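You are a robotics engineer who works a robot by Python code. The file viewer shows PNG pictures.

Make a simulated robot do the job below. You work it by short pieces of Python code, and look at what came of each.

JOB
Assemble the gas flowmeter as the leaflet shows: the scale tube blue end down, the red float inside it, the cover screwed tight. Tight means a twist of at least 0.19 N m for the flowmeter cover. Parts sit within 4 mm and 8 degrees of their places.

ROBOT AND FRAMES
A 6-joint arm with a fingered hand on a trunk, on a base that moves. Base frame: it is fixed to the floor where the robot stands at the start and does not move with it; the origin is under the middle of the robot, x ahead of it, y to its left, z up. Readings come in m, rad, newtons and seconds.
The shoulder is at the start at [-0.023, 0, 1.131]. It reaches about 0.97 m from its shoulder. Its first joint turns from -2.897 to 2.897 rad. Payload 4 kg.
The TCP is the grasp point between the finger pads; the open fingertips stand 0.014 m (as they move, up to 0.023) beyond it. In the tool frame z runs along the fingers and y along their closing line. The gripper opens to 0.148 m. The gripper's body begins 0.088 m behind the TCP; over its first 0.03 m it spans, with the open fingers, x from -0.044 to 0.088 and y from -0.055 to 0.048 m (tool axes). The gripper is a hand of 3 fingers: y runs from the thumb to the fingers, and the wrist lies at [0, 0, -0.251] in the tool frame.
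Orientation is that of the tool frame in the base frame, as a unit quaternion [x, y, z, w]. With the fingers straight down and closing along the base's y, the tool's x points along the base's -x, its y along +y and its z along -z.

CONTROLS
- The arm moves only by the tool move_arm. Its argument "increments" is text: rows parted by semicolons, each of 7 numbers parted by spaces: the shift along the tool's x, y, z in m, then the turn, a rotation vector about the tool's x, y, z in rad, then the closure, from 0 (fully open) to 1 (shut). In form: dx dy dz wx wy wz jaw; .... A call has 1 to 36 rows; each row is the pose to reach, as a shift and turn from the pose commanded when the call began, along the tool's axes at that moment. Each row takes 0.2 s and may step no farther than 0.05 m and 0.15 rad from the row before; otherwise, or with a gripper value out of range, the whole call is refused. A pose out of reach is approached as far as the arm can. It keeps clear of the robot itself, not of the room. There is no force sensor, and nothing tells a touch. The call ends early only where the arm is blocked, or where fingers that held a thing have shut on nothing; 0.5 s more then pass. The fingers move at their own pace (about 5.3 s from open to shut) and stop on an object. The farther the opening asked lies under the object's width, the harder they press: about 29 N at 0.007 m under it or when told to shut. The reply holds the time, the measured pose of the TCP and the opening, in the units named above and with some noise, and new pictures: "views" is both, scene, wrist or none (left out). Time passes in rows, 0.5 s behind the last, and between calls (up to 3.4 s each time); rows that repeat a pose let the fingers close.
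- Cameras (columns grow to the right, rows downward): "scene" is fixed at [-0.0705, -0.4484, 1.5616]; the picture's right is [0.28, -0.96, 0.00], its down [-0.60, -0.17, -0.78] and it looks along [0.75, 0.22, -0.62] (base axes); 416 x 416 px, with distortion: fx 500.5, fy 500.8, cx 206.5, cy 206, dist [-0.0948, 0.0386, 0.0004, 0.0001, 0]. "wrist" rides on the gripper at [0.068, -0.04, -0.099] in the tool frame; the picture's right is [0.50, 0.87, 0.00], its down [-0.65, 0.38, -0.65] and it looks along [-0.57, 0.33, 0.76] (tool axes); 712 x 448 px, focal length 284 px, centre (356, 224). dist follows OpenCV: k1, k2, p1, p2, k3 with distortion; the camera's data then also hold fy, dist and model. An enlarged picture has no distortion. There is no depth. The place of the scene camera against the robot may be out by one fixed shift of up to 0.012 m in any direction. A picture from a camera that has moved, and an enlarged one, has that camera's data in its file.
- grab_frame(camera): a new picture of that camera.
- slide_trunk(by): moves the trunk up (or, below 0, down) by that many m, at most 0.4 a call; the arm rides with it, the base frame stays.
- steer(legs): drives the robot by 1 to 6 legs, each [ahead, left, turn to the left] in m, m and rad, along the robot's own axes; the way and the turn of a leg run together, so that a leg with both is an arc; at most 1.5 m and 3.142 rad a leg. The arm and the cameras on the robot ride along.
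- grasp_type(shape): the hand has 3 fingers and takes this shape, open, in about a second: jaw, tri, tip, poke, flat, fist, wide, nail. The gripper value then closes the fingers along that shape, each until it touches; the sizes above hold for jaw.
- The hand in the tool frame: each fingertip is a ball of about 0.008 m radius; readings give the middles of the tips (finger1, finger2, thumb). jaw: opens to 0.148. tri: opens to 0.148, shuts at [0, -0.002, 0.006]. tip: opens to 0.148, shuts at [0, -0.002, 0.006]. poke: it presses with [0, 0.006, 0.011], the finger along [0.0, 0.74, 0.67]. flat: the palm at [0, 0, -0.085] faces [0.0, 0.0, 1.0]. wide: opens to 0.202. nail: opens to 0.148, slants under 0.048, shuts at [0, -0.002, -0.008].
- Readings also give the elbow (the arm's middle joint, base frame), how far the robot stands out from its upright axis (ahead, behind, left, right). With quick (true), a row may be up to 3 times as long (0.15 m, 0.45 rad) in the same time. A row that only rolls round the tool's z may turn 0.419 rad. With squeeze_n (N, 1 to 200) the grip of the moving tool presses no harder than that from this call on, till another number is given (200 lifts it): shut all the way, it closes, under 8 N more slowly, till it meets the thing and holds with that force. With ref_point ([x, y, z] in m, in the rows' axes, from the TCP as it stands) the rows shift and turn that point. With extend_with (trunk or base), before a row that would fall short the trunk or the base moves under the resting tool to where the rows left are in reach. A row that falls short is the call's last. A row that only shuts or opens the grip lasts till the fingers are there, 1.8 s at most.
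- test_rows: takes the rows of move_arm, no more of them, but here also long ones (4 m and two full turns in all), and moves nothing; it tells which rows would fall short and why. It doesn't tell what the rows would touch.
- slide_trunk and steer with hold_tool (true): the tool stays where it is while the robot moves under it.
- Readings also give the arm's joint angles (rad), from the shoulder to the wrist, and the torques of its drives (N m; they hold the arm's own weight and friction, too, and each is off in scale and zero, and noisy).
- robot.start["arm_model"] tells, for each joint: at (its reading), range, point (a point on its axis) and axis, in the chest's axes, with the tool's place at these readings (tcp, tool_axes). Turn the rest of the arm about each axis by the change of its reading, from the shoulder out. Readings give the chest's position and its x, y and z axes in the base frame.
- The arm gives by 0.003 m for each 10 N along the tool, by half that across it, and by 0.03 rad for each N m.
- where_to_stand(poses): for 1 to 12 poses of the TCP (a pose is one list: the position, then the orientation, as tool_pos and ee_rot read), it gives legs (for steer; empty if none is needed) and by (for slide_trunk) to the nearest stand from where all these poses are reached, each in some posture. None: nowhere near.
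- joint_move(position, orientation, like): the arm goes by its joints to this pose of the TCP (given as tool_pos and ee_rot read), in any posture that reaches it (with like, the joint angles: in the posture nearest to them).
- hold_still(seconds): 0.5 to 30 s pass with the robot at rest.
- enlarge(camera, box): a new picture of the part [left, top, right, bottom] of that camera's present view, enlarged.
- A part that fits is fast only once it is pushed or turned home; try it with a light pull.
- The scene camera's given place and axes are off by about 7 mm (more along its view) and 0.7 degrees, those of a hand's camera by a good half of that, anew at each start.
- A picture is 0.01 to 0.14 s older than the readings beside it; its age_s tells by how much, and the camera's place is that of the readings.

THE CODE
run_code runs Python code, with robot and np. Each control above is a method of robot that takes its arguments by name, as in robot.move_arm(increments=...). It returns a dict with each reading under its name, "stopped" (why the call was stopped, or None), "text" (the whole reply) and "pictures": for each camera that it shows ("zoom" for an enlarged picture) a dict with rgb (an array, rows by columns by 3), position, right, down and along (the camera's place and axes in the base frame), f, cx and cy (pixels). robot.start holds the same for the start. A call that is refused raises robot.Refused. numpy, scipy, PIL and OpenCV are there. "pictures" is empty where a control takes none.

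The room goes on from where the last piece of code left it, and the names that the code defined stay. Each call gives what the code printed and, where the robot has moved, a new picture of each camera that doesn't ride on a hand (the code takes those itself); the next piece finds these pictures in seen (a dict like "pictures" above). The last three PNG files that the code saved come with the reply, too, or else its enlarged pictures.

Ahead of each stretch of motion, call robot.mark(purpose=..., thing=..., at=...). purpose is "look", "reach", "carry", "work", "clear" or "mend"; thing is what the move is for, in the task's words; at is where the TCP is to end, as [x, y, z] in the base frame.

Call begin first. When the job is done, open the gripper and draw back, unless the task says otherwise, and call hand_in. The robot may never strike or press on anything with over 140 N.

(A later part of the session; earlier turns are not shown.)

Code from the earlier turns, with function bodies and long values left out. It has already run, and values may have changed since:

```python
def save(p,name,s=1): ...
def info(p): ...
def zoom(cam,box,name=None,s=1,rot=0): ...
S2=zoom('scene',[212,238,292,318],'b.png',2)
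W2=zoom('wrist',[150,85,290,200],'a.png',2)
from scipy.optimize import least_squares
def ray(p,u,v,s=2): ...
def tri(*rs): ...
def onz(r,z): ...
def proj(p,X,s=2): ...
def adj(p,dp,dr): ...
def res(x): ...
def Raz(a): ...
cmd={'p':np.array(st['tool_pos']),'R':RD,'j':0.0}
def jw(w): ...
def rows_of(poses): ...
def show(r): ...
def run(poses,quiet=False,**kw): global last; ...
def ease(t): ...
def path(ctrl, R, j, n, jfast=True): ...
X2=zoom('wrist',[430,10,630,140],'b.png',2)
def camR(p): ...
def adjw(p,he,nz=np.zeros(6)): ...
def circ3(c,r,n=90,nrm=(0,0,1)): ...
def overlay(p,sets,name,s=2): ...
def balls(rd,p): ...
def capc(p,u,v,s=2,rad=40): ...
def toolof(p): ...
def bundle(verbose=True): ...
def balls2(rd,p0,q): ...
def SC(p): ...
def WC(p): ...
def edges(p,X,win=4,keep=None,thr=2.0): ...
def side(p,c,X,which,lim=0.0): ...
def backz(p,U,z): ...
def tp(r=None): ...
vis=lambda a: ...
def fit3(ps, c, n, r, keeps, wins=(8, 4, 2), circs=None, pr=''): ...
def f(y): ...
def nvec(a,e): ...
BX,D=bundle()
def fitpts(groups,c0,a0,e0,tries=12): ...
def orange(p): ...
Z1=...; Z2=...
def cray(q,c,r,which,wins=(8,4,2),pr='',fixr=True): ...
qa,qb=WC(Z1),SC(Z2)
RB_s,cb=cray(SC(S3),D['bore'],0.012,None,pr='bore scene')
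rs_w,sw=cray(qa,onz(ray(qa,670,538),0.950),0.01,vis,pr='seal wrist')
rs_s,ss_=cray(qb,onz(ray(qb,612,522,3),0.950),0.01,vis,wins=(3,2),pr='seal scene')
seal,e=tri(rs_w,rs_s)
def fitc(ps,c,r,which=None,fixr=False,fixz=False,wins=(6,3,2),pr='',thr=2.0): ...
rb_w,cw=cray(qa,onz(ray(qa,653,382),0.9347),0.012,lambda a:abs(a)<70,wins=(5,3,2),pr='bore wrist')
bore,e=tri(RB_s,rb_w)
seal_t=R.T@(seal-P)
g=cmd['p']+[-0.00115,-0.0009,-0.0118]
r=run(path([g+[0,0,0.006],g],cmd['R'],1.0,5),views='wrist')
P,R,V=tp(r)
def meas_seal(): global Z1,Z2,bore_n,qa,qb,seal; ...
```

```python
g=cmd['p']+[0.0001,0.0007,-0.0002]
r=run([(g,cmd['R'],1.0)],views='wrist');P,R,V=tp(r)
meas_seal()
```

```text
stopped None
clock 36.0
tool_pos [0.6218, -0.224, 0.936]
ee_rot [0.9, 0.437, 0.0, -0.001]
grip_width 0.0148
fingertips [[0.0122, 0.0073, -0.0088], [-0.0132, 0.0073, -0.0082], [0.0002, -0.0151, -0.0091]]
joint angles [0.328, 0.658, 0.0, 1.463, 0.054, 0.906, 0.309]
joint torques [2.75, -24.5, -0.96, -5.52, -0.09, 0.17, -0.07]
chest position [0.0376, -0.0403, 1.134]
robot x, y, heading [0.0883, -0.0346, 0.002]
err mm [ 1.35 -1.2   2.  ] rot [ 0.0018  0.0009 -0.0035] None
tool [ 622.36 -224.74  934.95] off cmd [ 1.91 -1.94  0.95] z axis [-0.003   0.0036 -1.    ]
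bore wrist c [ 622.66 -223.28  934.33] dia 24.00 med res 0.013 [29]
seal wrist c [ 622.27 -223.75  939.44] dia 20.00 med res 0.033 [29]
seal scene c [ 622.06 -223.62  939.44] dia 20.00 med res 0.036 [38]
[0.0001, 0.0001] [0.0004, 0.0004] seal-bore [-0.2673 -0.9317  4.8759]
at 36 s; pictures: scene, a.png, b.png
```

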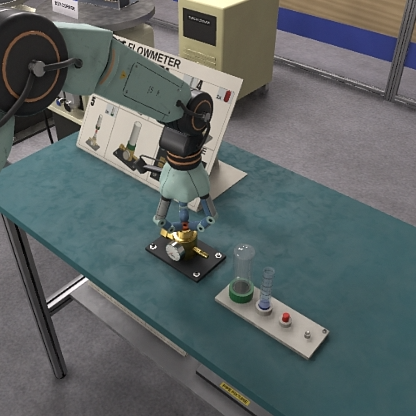

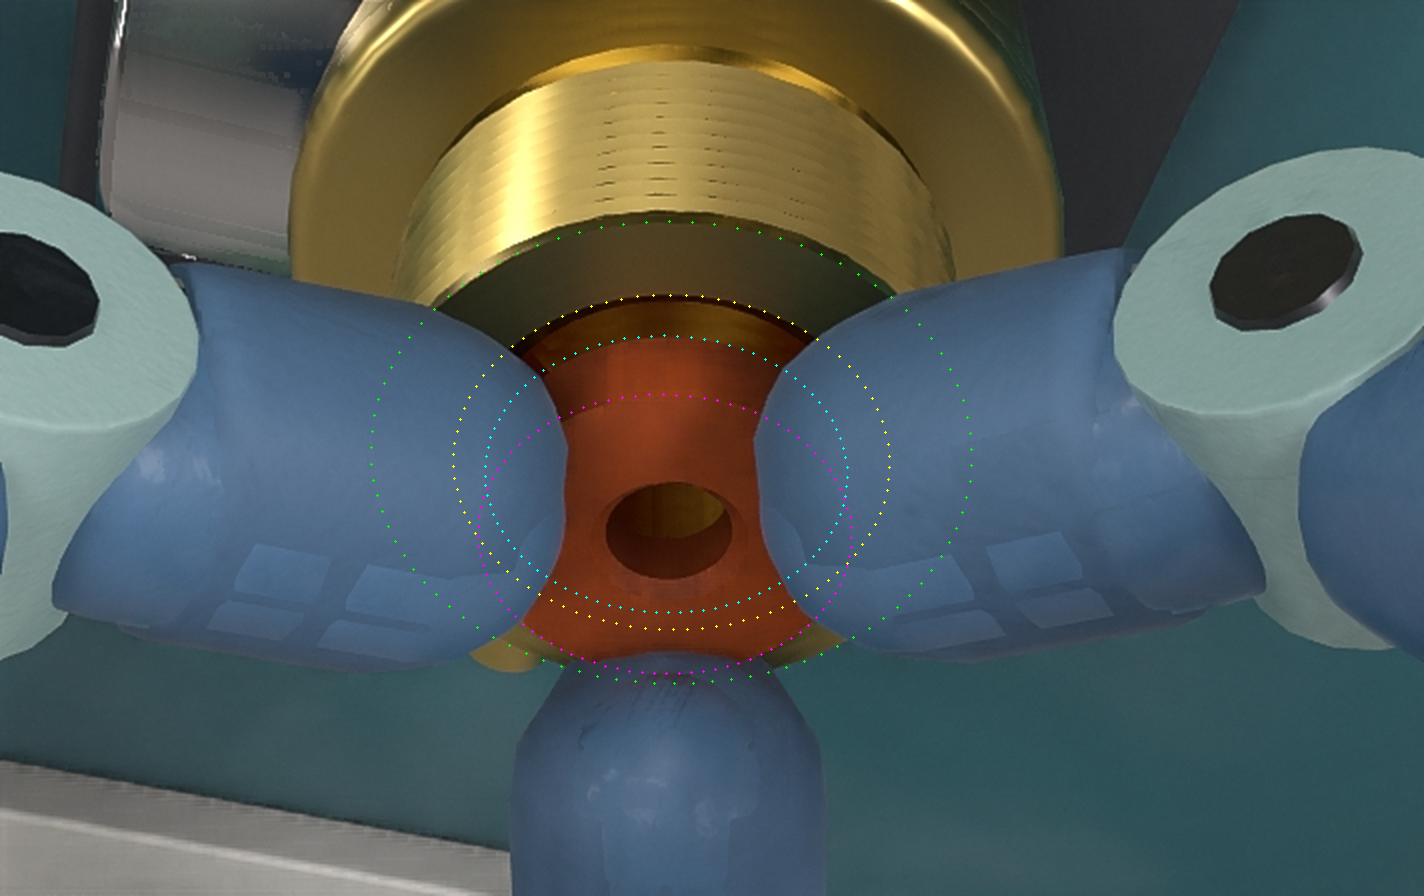

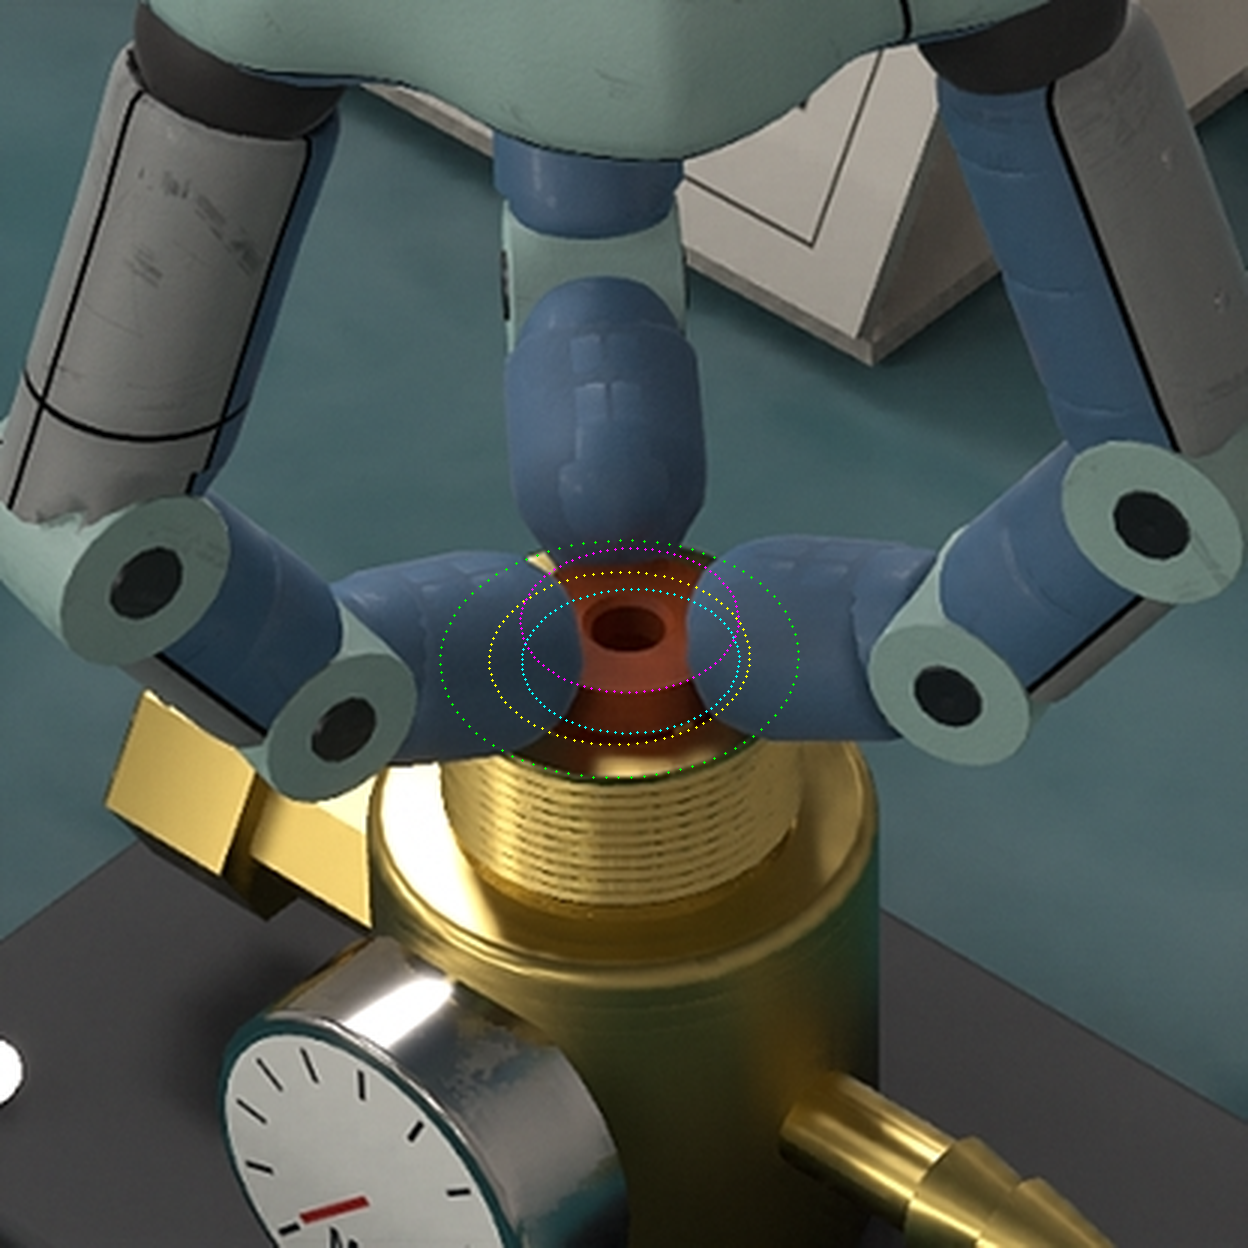

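```python
g=cmd['p']+[0.0002,0.0004,-0.001]
r=run([(g,cmd['R'],1.0)]*2,views='wrist');P,R,V=tp(r)
meas_seal()
```

```text
stopped None
clock 36.5
tool_pos [0.6234, -0.2233, 0.9358]
ee_rot [0.9, 0.437, 0.0, -0.001]
grip_width 0.0148
fingertips [[0.0122, 0.0073, -0.0088], [-0.0132, 0.0073, -0.0082], [0.0002, -0.0151, -0.0091]]
joint angles [0.326, 0.66, 0.0, 1.461, 0.052, 0.904, 0.312]
joint torques [2.76, -24.46, -0.98, -5.58, -0.07, 0.11, -0.1]
chest position [0.0377, -0.0403, 1.134]
robot x, y, heading [0.0883, -0.0346, 0.002]
err mm [ 2.75 -0.9   2.8 ] rot [ 0.0018  0.0009 -0.0035] None
tool [ 623.55 -222.77  934.72] off cmd [ 2.9  -0.37  1.72] z axis [-0.0021  0.0051 -1.    ]
bore wrist c [ 622.94 -223.64  934.33] dia 24.00 med res 0.057 [26]
seal wrist c [ 623.48 -221.76  939.21] dia 20.00 med res 0.040 [26]
seal scene c [ 624.24 -220.93  939.21] dia 20.00 med res 0.216 [19]
[0.0, 0.0] [0.0006, 0.0006] seal-bore [0.9118 1.6652 5.2728]
at 37 s; pictures: scene, a.png, b.png
```

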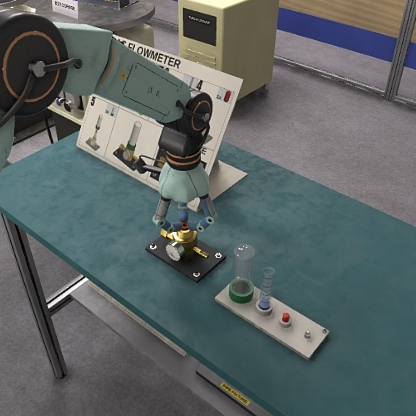

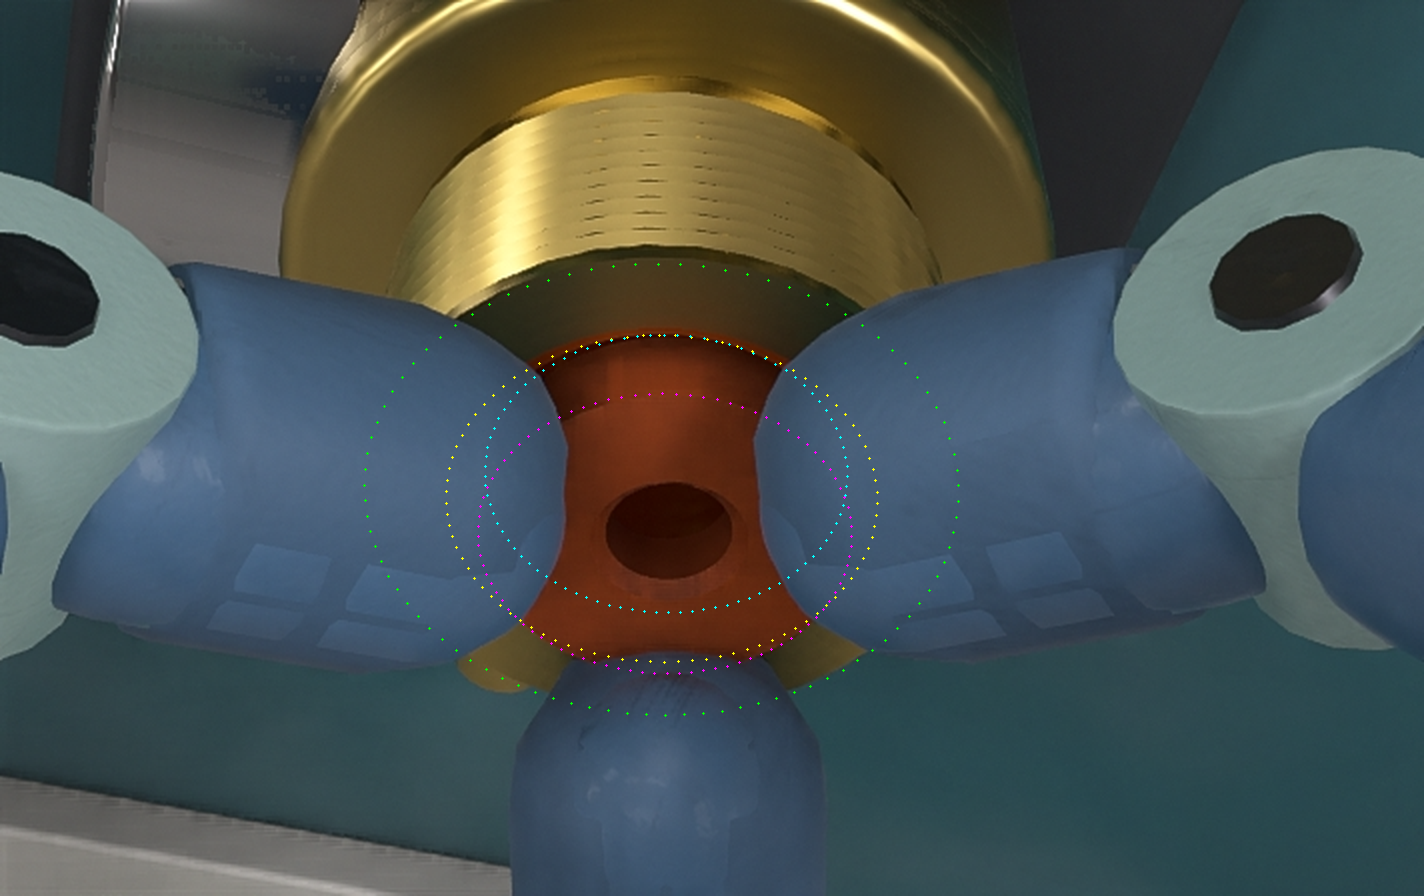

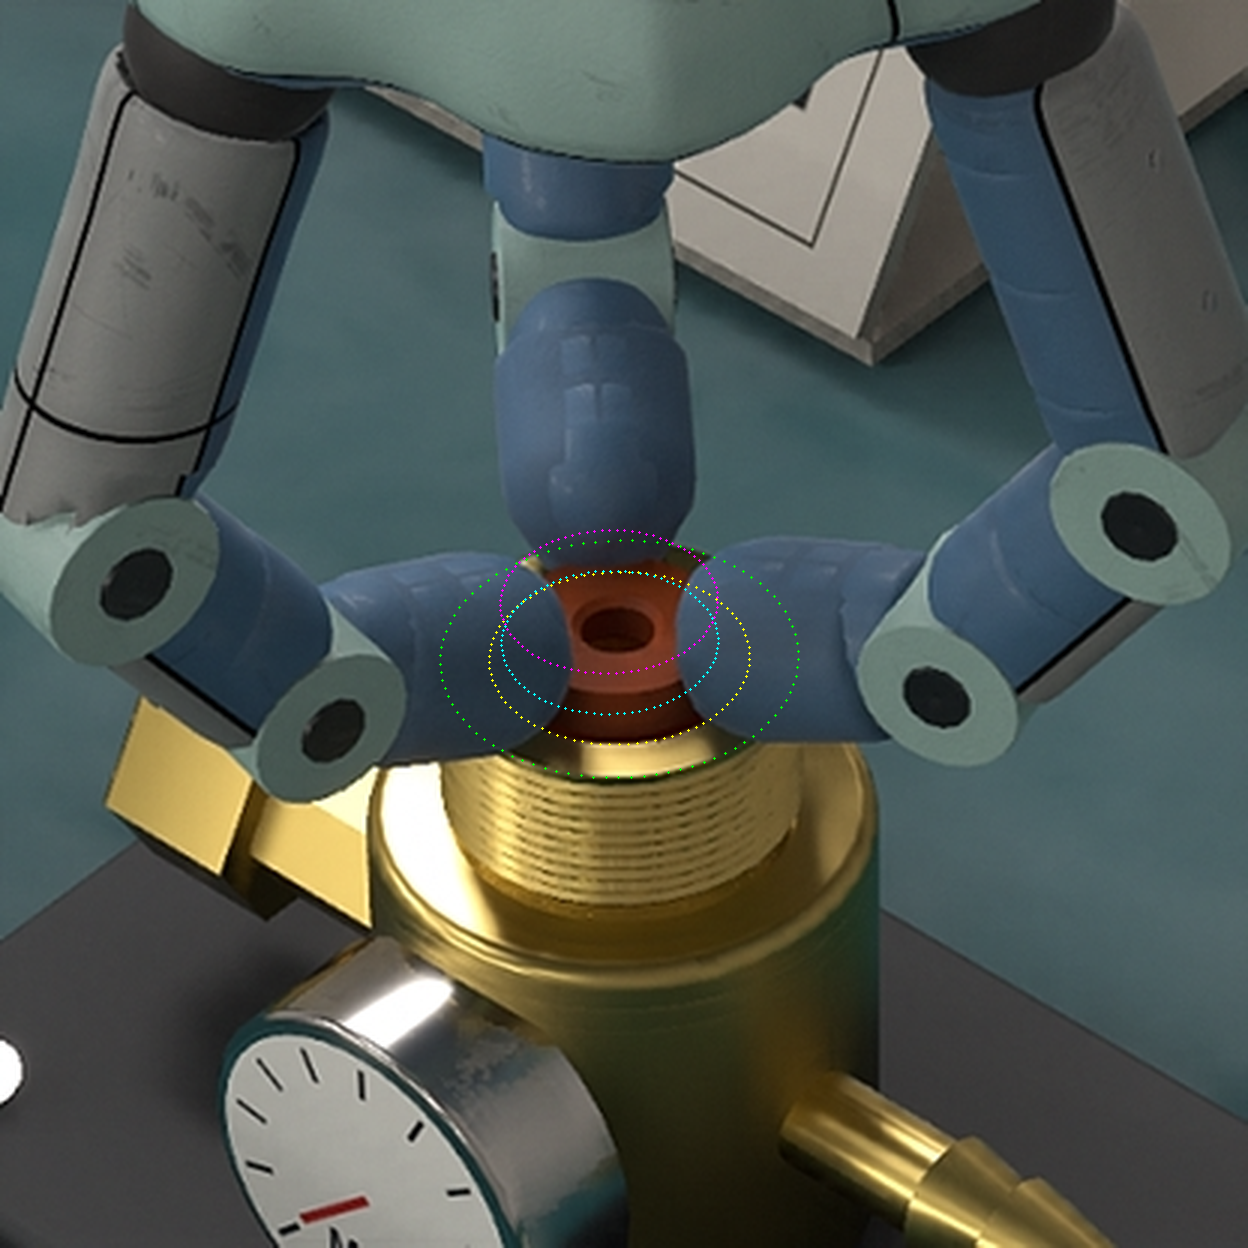

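```python
P,R,V=tp()
Z1=zoom('wrist',[266,160,446,273]);Z2=zoom('scene',[155,195,215,255]);qa,qb=WC(Z1),SC(Z2)
rb_w,cw=cray(qa,onz(ray(qa,662,500),0.9338),0.017,lambda a:abs(a)<40,wins=(4,2,2),pr='rim wrist')
rs_w,sw=cray(qa,onz(ray(qa,669,531),0.937),0.0035,None,wins=(3,2),pr='hole wrist')
rs_s,ss_=cray(qb,onz(ray(qb,617,629,3),0.937),0.0035,None,wins=(2,2),pr='hole scene')
seal,e=tri(rs_w,rs_s);d=onz(RB_s,bore[2])-[0,0,.0005]-qb['position'];bn,e2=tri((qb['position'],d/np.linalg.norm(d)),rb_w);print(e,e2,(seal-bn)*1000)
overlay(qa,[circ3(cw,.017),circ3(cw+[0,0,.0005],.012),circ3(sw,.0035)],'a.png')
overlay(qb,[circ3(cb,.012),circ3(cb,.0165),circ3(ss_,.0035,40)],'b.png',3)
```

```text
tool [ 623.55 -222.77  934.72] off cmd [ 2.9  -0.37  1.72] z axis [-0.0021  0.0051 -1.    ]
rim wrist c [ 622.97 -223.38  933.8 ] dia 34.00 med res 0.031 [35]
hole wrist c [ 623.43 -223.07  937.  ] dia 7.00 med res 0.037 [156]
hole scene c [ 623.21 -221.99  937.  ] dia 7.00 med res 0.114 [136]
[0.0004, 0.0004] [0.0005, 0.0005] [0.5396 0.4376 3.4315]
at 37 s; pictures: a.png, b.png
```

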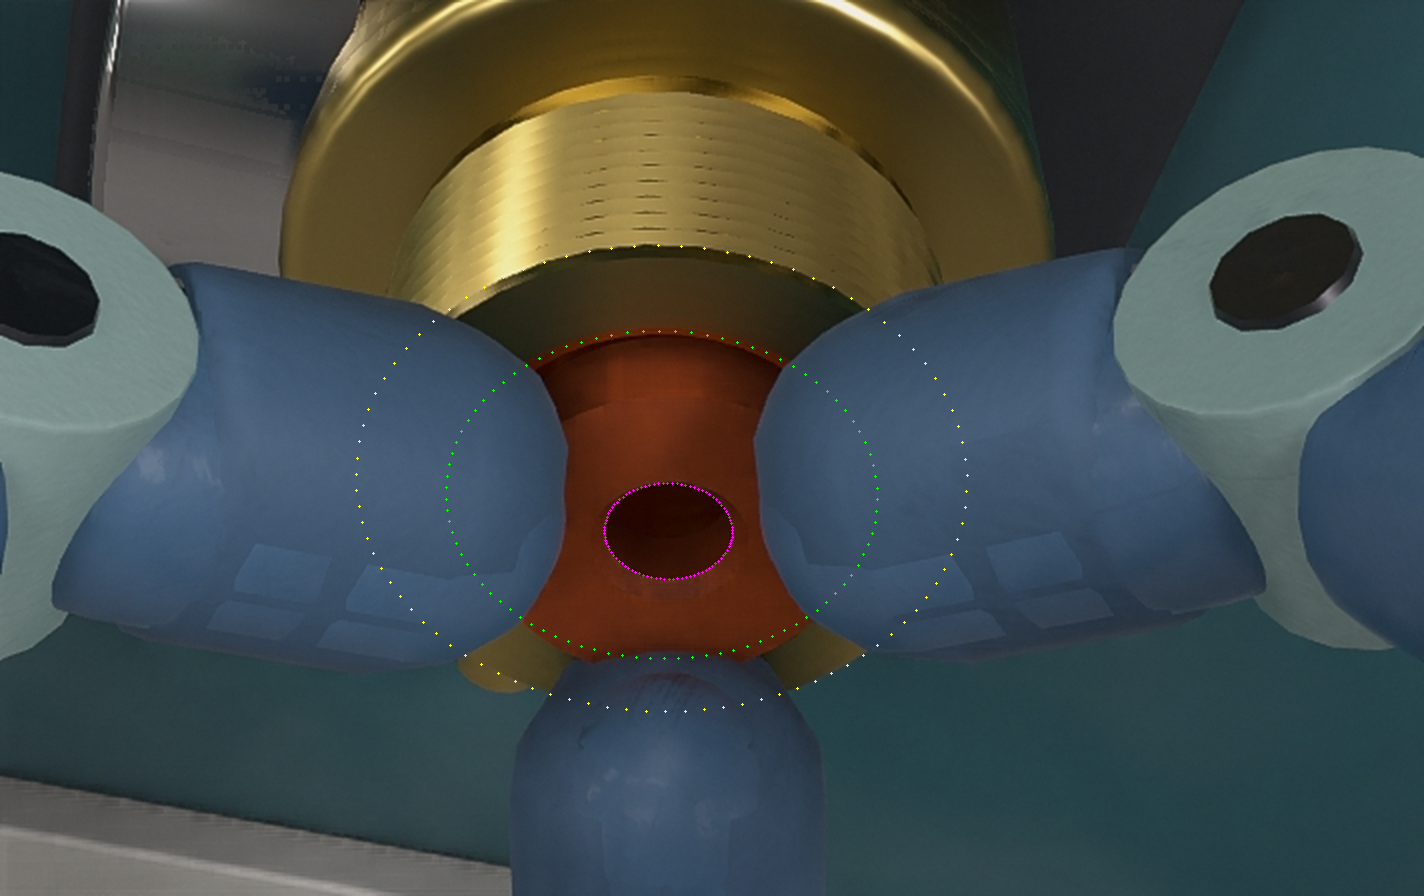

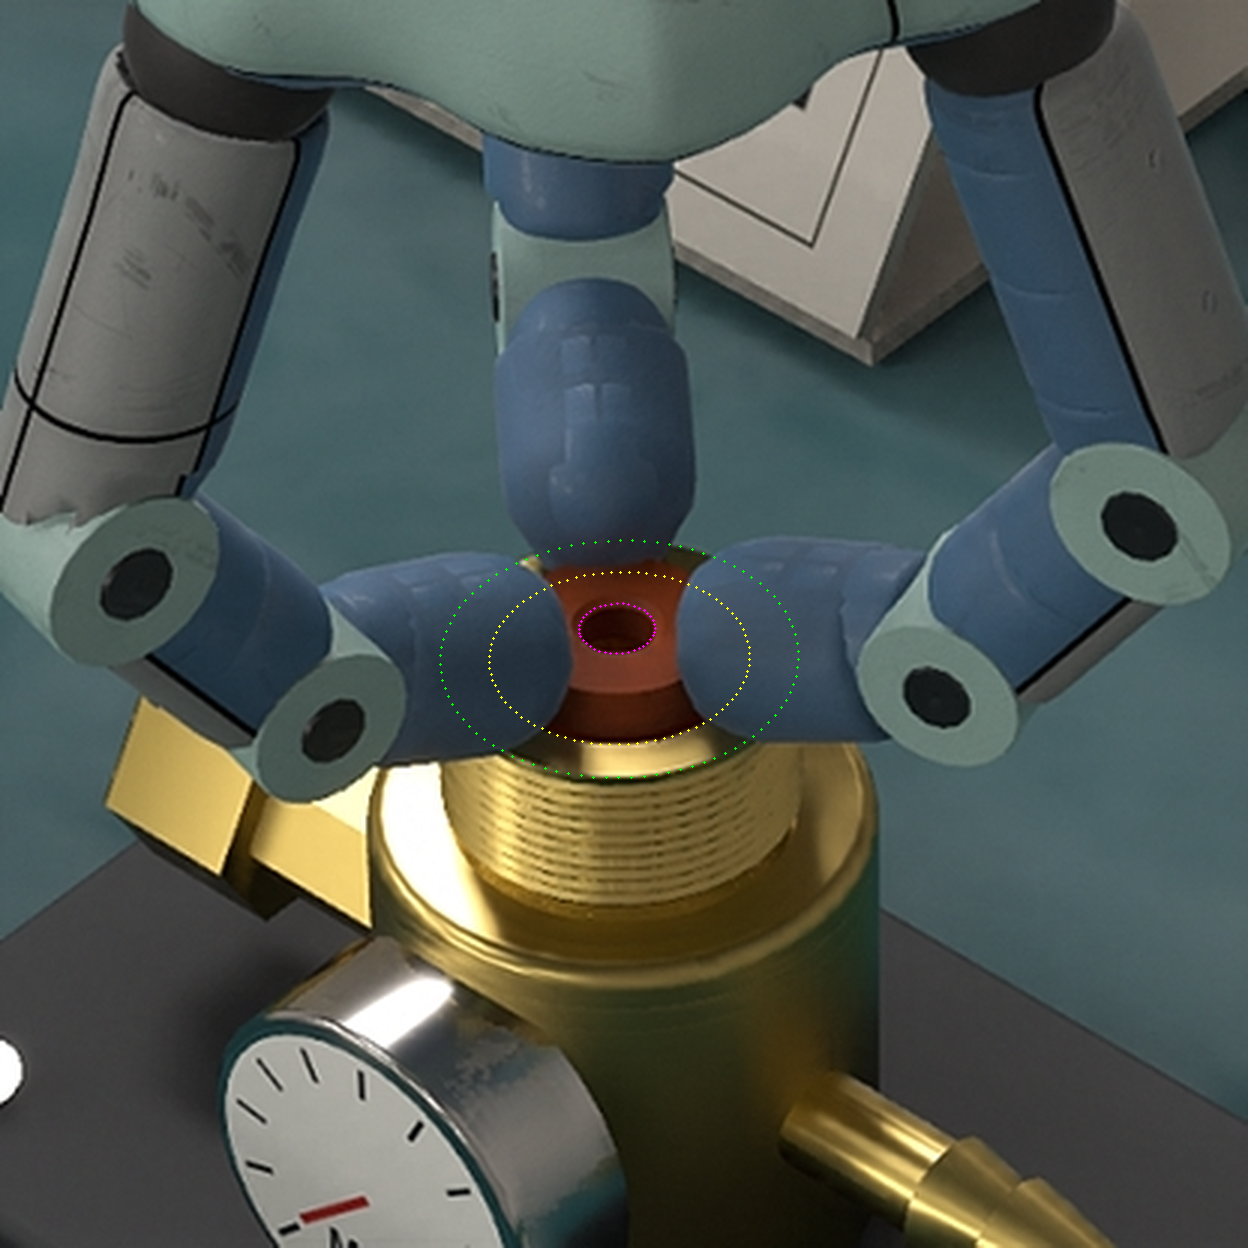

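```python
g=cmd['p']+[-0.00045,-0.0004,-0.0011]
r=run([(g,cmd['R'],1.0)]*2+[(g,cmd['R'],jw(0.030))],views='wrist');P,R,V=tp(r)
Z1=zoom('wrist',[266,160,446,273],'a.png',2);Z2=zoom('scene',[155,195,215,255],'b.png',3)
```

```text
stopped None
clock 38.2
tool_pos [0.6216, -0.2231, 0.9325]
ee_rot [0.9, 0.437, 0.0, -0.001]
grip_width 0.0309
fingertips [[0.0205, 0.0128, -0.0081], [-0.0202, 0.0124, -0.0081], [0.0, -0.0229, -0.0088]]
joint angles [0.326, 0.661, 0.0, 1.466, 0.054, 0.899, 0.311]
joint torques [2.76, -24.17, -0.86, -5.64, -0.08, 0.18, -0.07]
chest position [0.0376, -0.0403, 1.134]
robot x, y, heading [0.0883, -0.0346, 0.002]
err mm [ 1.4 -0.3  0.6] rot [ 0.0018  0.0009 -0.0035] None
tool [ 621.42 -222.84  931.47] off cmd [ 1.22 -0.04 -0.43] z axis [-0.0032  0.0034 -1.    ]
at 38 s; pictures: scene, a.png, b.png
```

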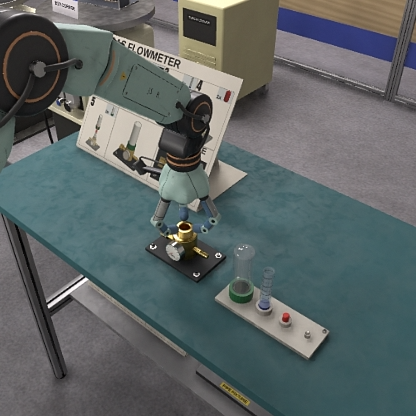

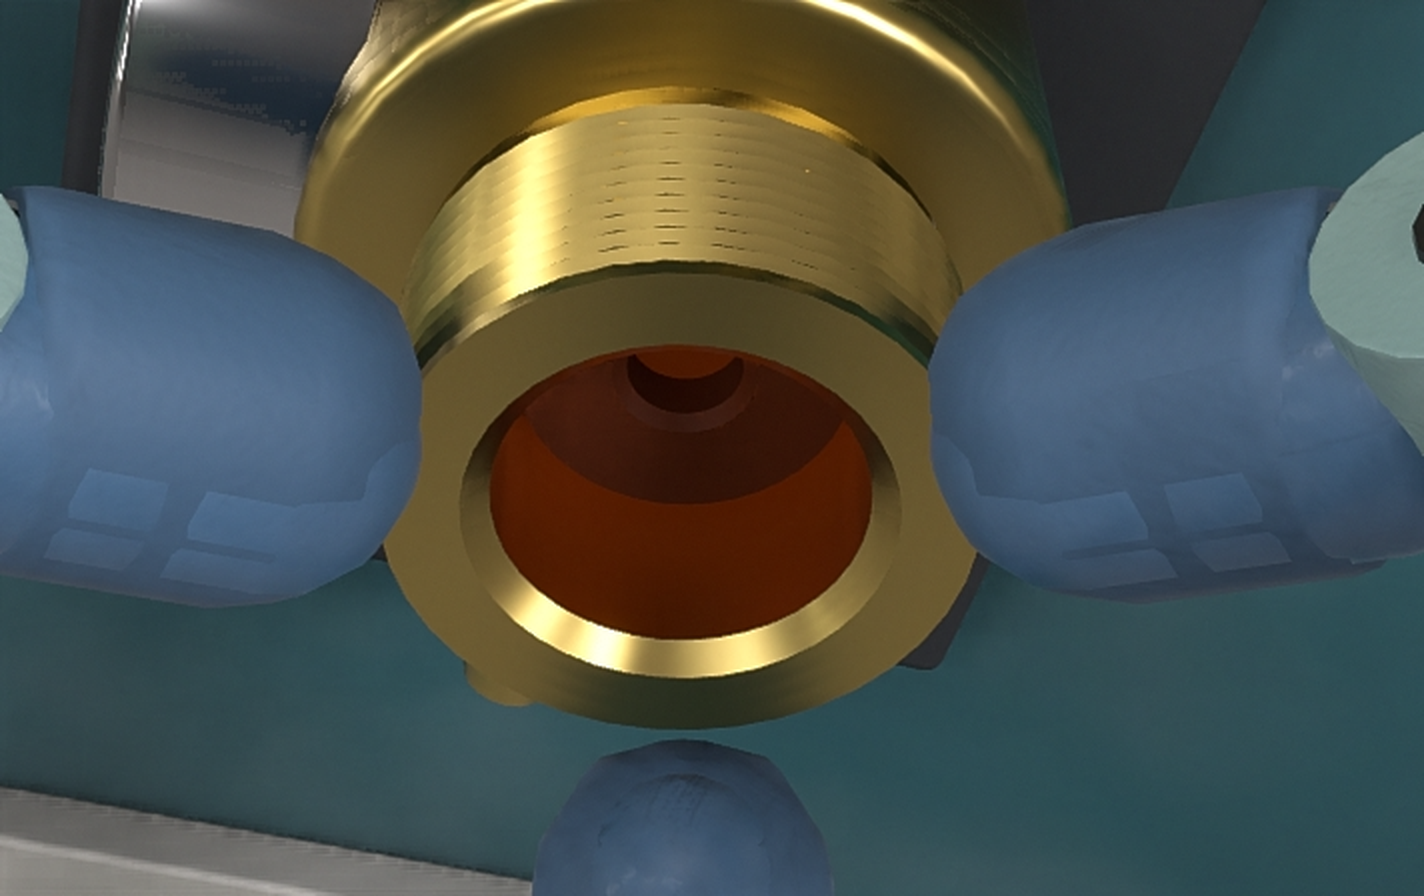

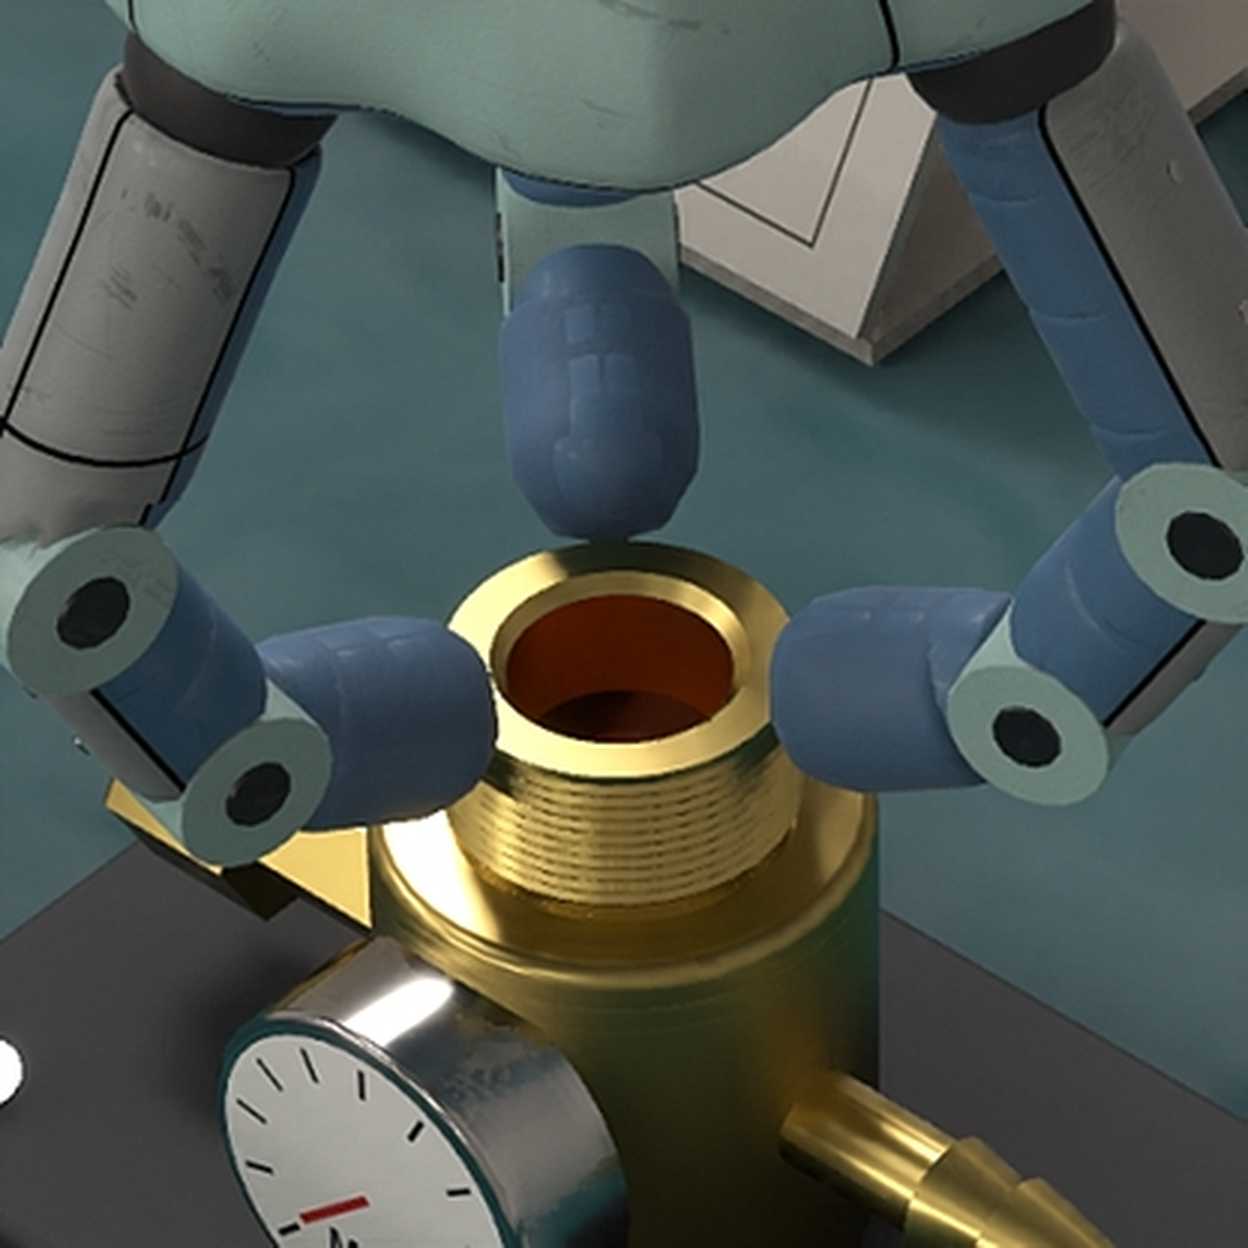

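```python
qa=WC(Z1)
bw,_=fitc([qa],onz(ray(qa,681,521),0.9343),0.012,fixr=True,wins=(6,3,2),pr='bore')
h,_=fitc([qa],bw-[0,0,0.014],0.0035,'far',fixr=True,fixz=True,wins=(8,3,2),pr='seal hole at nominal depth');print((h-bw)*1000)
overlay(qa,[circ3(bw,.012),circ3(bw-[0,0,.013],.01),circ3(bw-[0,0,.014],.0035),circ3(bw-[0,0,.016],.017)],'a.png')
qs,qx,qw=SC(S2),WC(X2),WC(W2)
th,thr_=fitc([qs,qx,qw],[0.5201,-0.4015,0.8807],0.0148,'near',wins=(8,4,2),pr='tube holder',thr=1)
tt,ttr=fitc([qs,qx],D['tubetop'],0.0095,'far',wins=(6,3,2),pr='tube top',thr=1)
nt,ntr=fitc([qs,qw,qx],onz(ray(qs,306,506),0.889),0.0212,'near',wins=(14,8,4,2),pr='nut top')
print('cover top ray',[onz(ray(qs,336,145),z) for z in(0.975,0.98,0.985)],tri(ray(qs,336,145),ray(qw,558,728)))
sets=[circ3(th,thr_),circ3(tt,ttr),circ3(nt,ntr),circ3([*nt[:2],0.8687],ntr),circ3([*nt[:2],0.98],0.017),circ3(tt,0.0075),circ3(tt-[0,0,.001],0.0065)]
overlay(qs,sets,'b.png',3);overlay(qx,sets,'c.png')
```

```text
bore c [ 622.08 -222.34  933.94] dia 24.00 med res 0.005 [156]
seal hole at nominal depth c [ 622.2  -222.42  919.94] dia 7.00 med res 0.022 [80]
[  0.1171  -0.0818 -14.    ]
tube holder c [ 519.95 -401.38  881.01] dia 30.11 med res 0.049 [80, 27, 80]
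tube top c [ 518.07 -401.69  970.86] dia 19.91 med res 0.027 [80, 16]
nut top c [ 543.92 -354.3   889.  ] dia 45.22 med res 0.087 [74, 73, 5]
cover top ray [array([ 0.5455, -0.3543,  0.975 ]), array([ 0.5404, -0.3551,  0.98  ]), array([ 0.5353, -0.356 ,  0.985 ])] (array([ 0.5414, -0.3548,  0.9785]), [0.0004, 0.0004])
at 38 s; pictures: a.png, b.png, c.png
```

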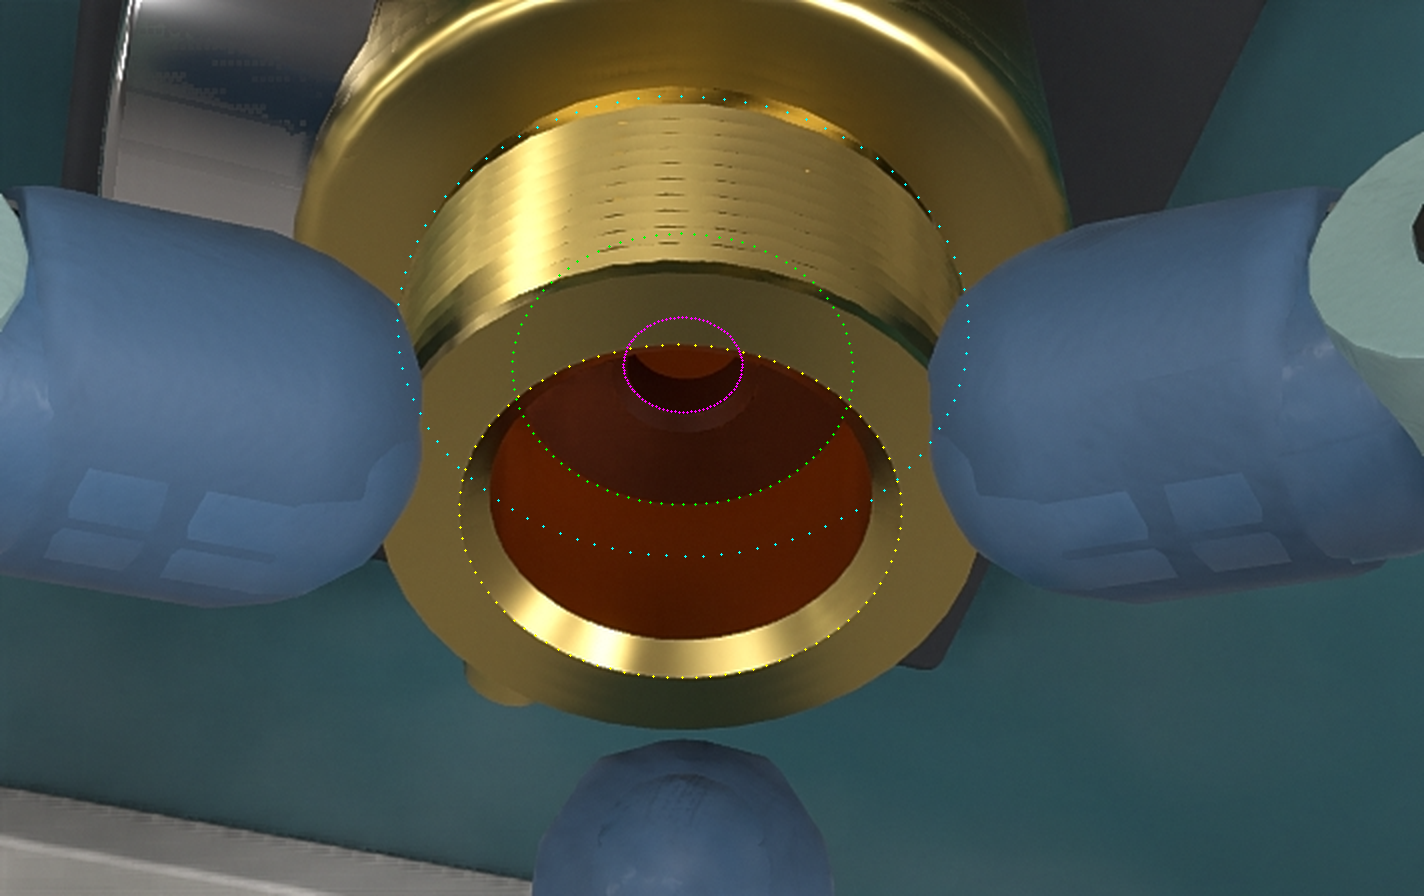

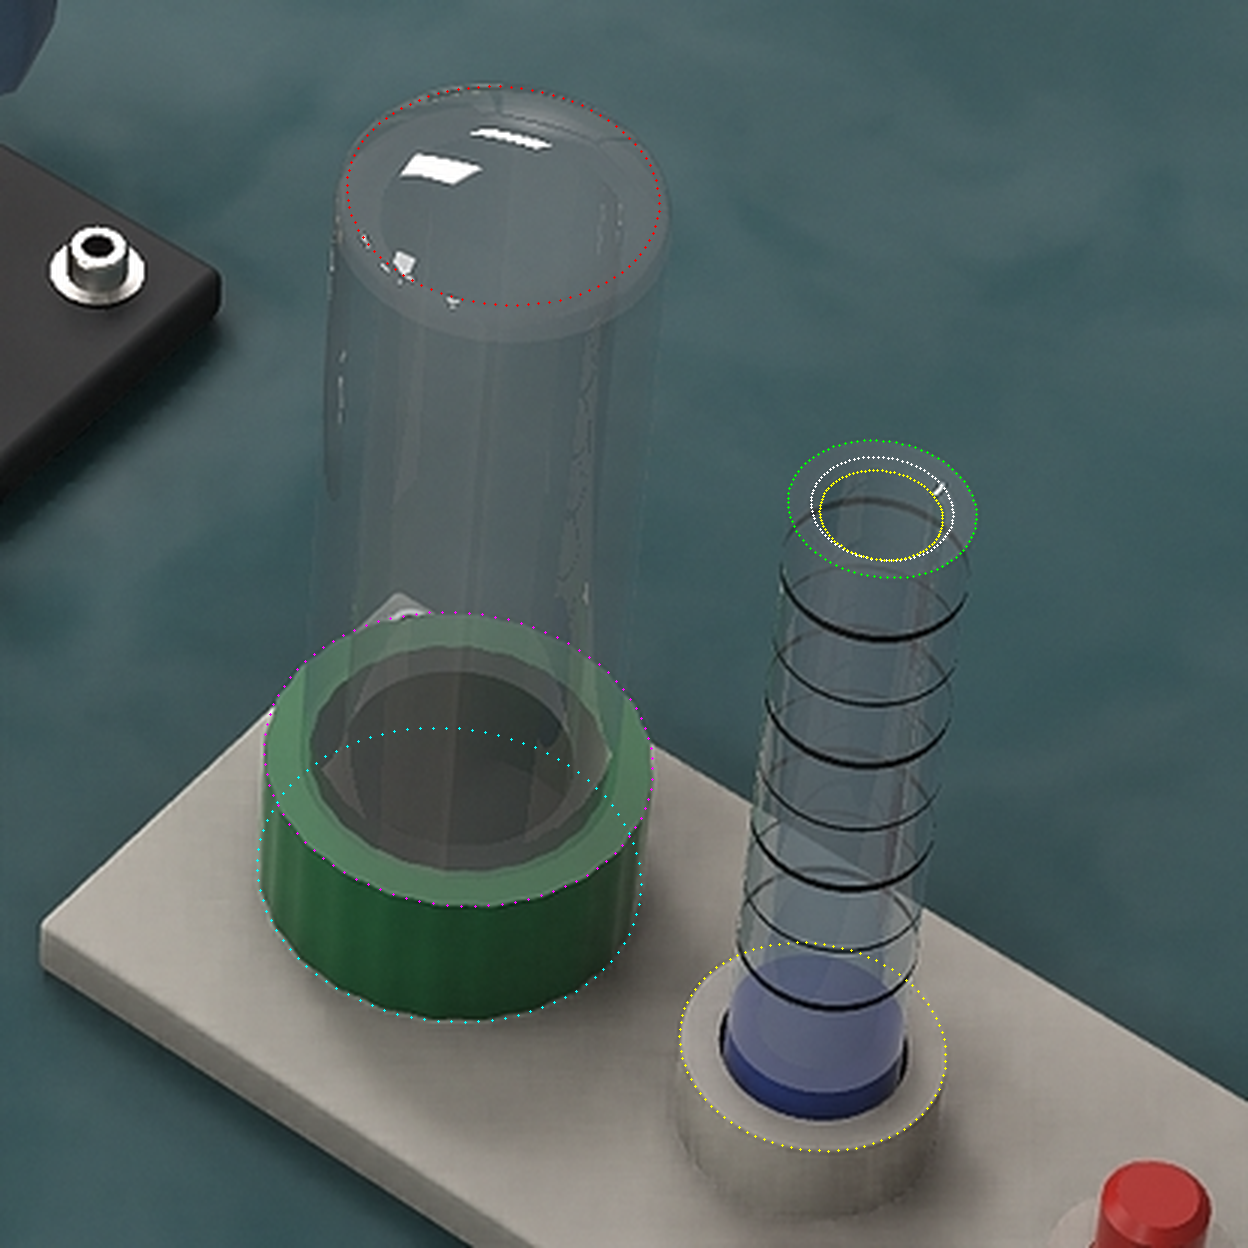

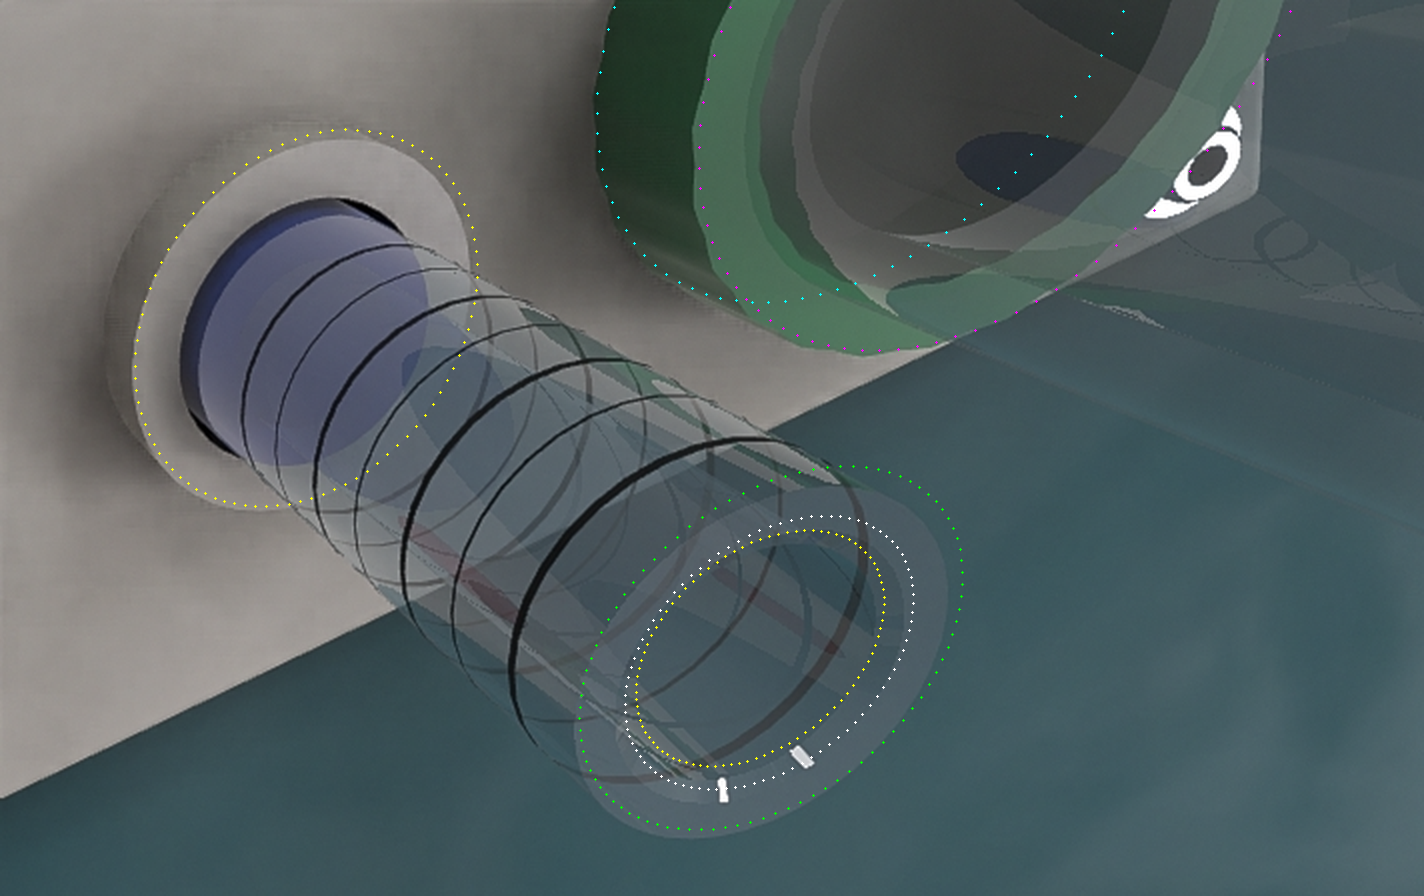

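```python
robot.mark(purpose='reach',thing='scale tube',at=[0.520,-0.4014,0.946])
OFF=np.array([0.0011,-0.0001,0.0004])
p=cmd['p'];g=np.array([0.520,-0.4014,0.946])-OFF
ps=path([p+[0,0,0.10],[0.60,-0.27,1.06],[0.52,-0.41,1.08],g+[0,0,0.10],g+[0,0,0.05],g],Raz(70),jw(0.036),24)
print(np.array([q[0] for q in ps]))
r=run(ps,views='wrist');P,R,V=tp(r)
Z1=zoom('wrist',[176,90,536,317],'a.png',2);Z2=zoom('scene',[235,250,305,320],'b.png',3)
```

```text
[[ 0.6202 -0.2228  0.9349]
 [ 0.6201 -0.2231  0.9433]
 [ 0.6196 -0.2242  0.9558]
 [ 0.6183 -0.2269  0.9709]
 [ 0.6157 -0.2324  0.9872]
 [ 0.6112 -0.2414  1.0033]
 [ 0.6045 -0.2544  1.0182]
 [ 0.5955 -0.2713  1.031 ]
 [ 0.5848 -0.2912  1.041 ]
 [ 0.5728 -0.3128  1.0478]
 [ 0.5607 -0.3342  1.051 ]
 [ 0.5493 -0.3537  1.0504]
 [ 0.5395 -0.3701  1.0463]
 [ 0.5318 -0.3827  1.0389]
 [ 0.5262 -0.3913  1.0289]
 [ 0.5226 -0.3967  1.017 ]
 [ 0.5206 -0.3995  1.0042]
 [ 0.5195 -0.4008  0.9911]
 [ 0.5191 -0.4012  0.9788]
 [ 0.5189 -0.4013  0.9677]
 [ 0.5189 -0.4013  0.9585]
 [ 0.5189 -0.4013  0.9515]
 [ 0.5189 -0.4013  0.9471]
 [ 0.5189 -0.4013  0.9456]]
stopped None
clock 43.3
tool_pos [0.5214, -0.4027, 0.946]
ee_rot [0.941, 0.34, 0.0, -0.002]
grip_width 0.0349
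fingertips [[0.0226, 0.0125, -0.008], [-0.0229, 0.0126, -0.0076], [0.0002, -0.0258, -0.0081]]
joint angles [0.689, 0.653, 0.0, 1.477, 0.105, 0.92, 0.129]
joint torques [4.03, -24.08, -0.92, -5.78, -0.02, 0.08, -0.12]
chest position [0.0376, -0.0404, 1.134]
robot x, y, heading [0.0883, -0.0346, 0.002]
err mm [ 2.5 -1.4  0.4] rot [ 0.0038  0.0014 -0.0047] None
tool [ 520.54 -401.08  945.54] off cmd [ 1.64  0.22 -0.06] z axis [-0.0017  0.0055 -1.    ]
at 43 s; pictures: scene, a.png, b.png
```

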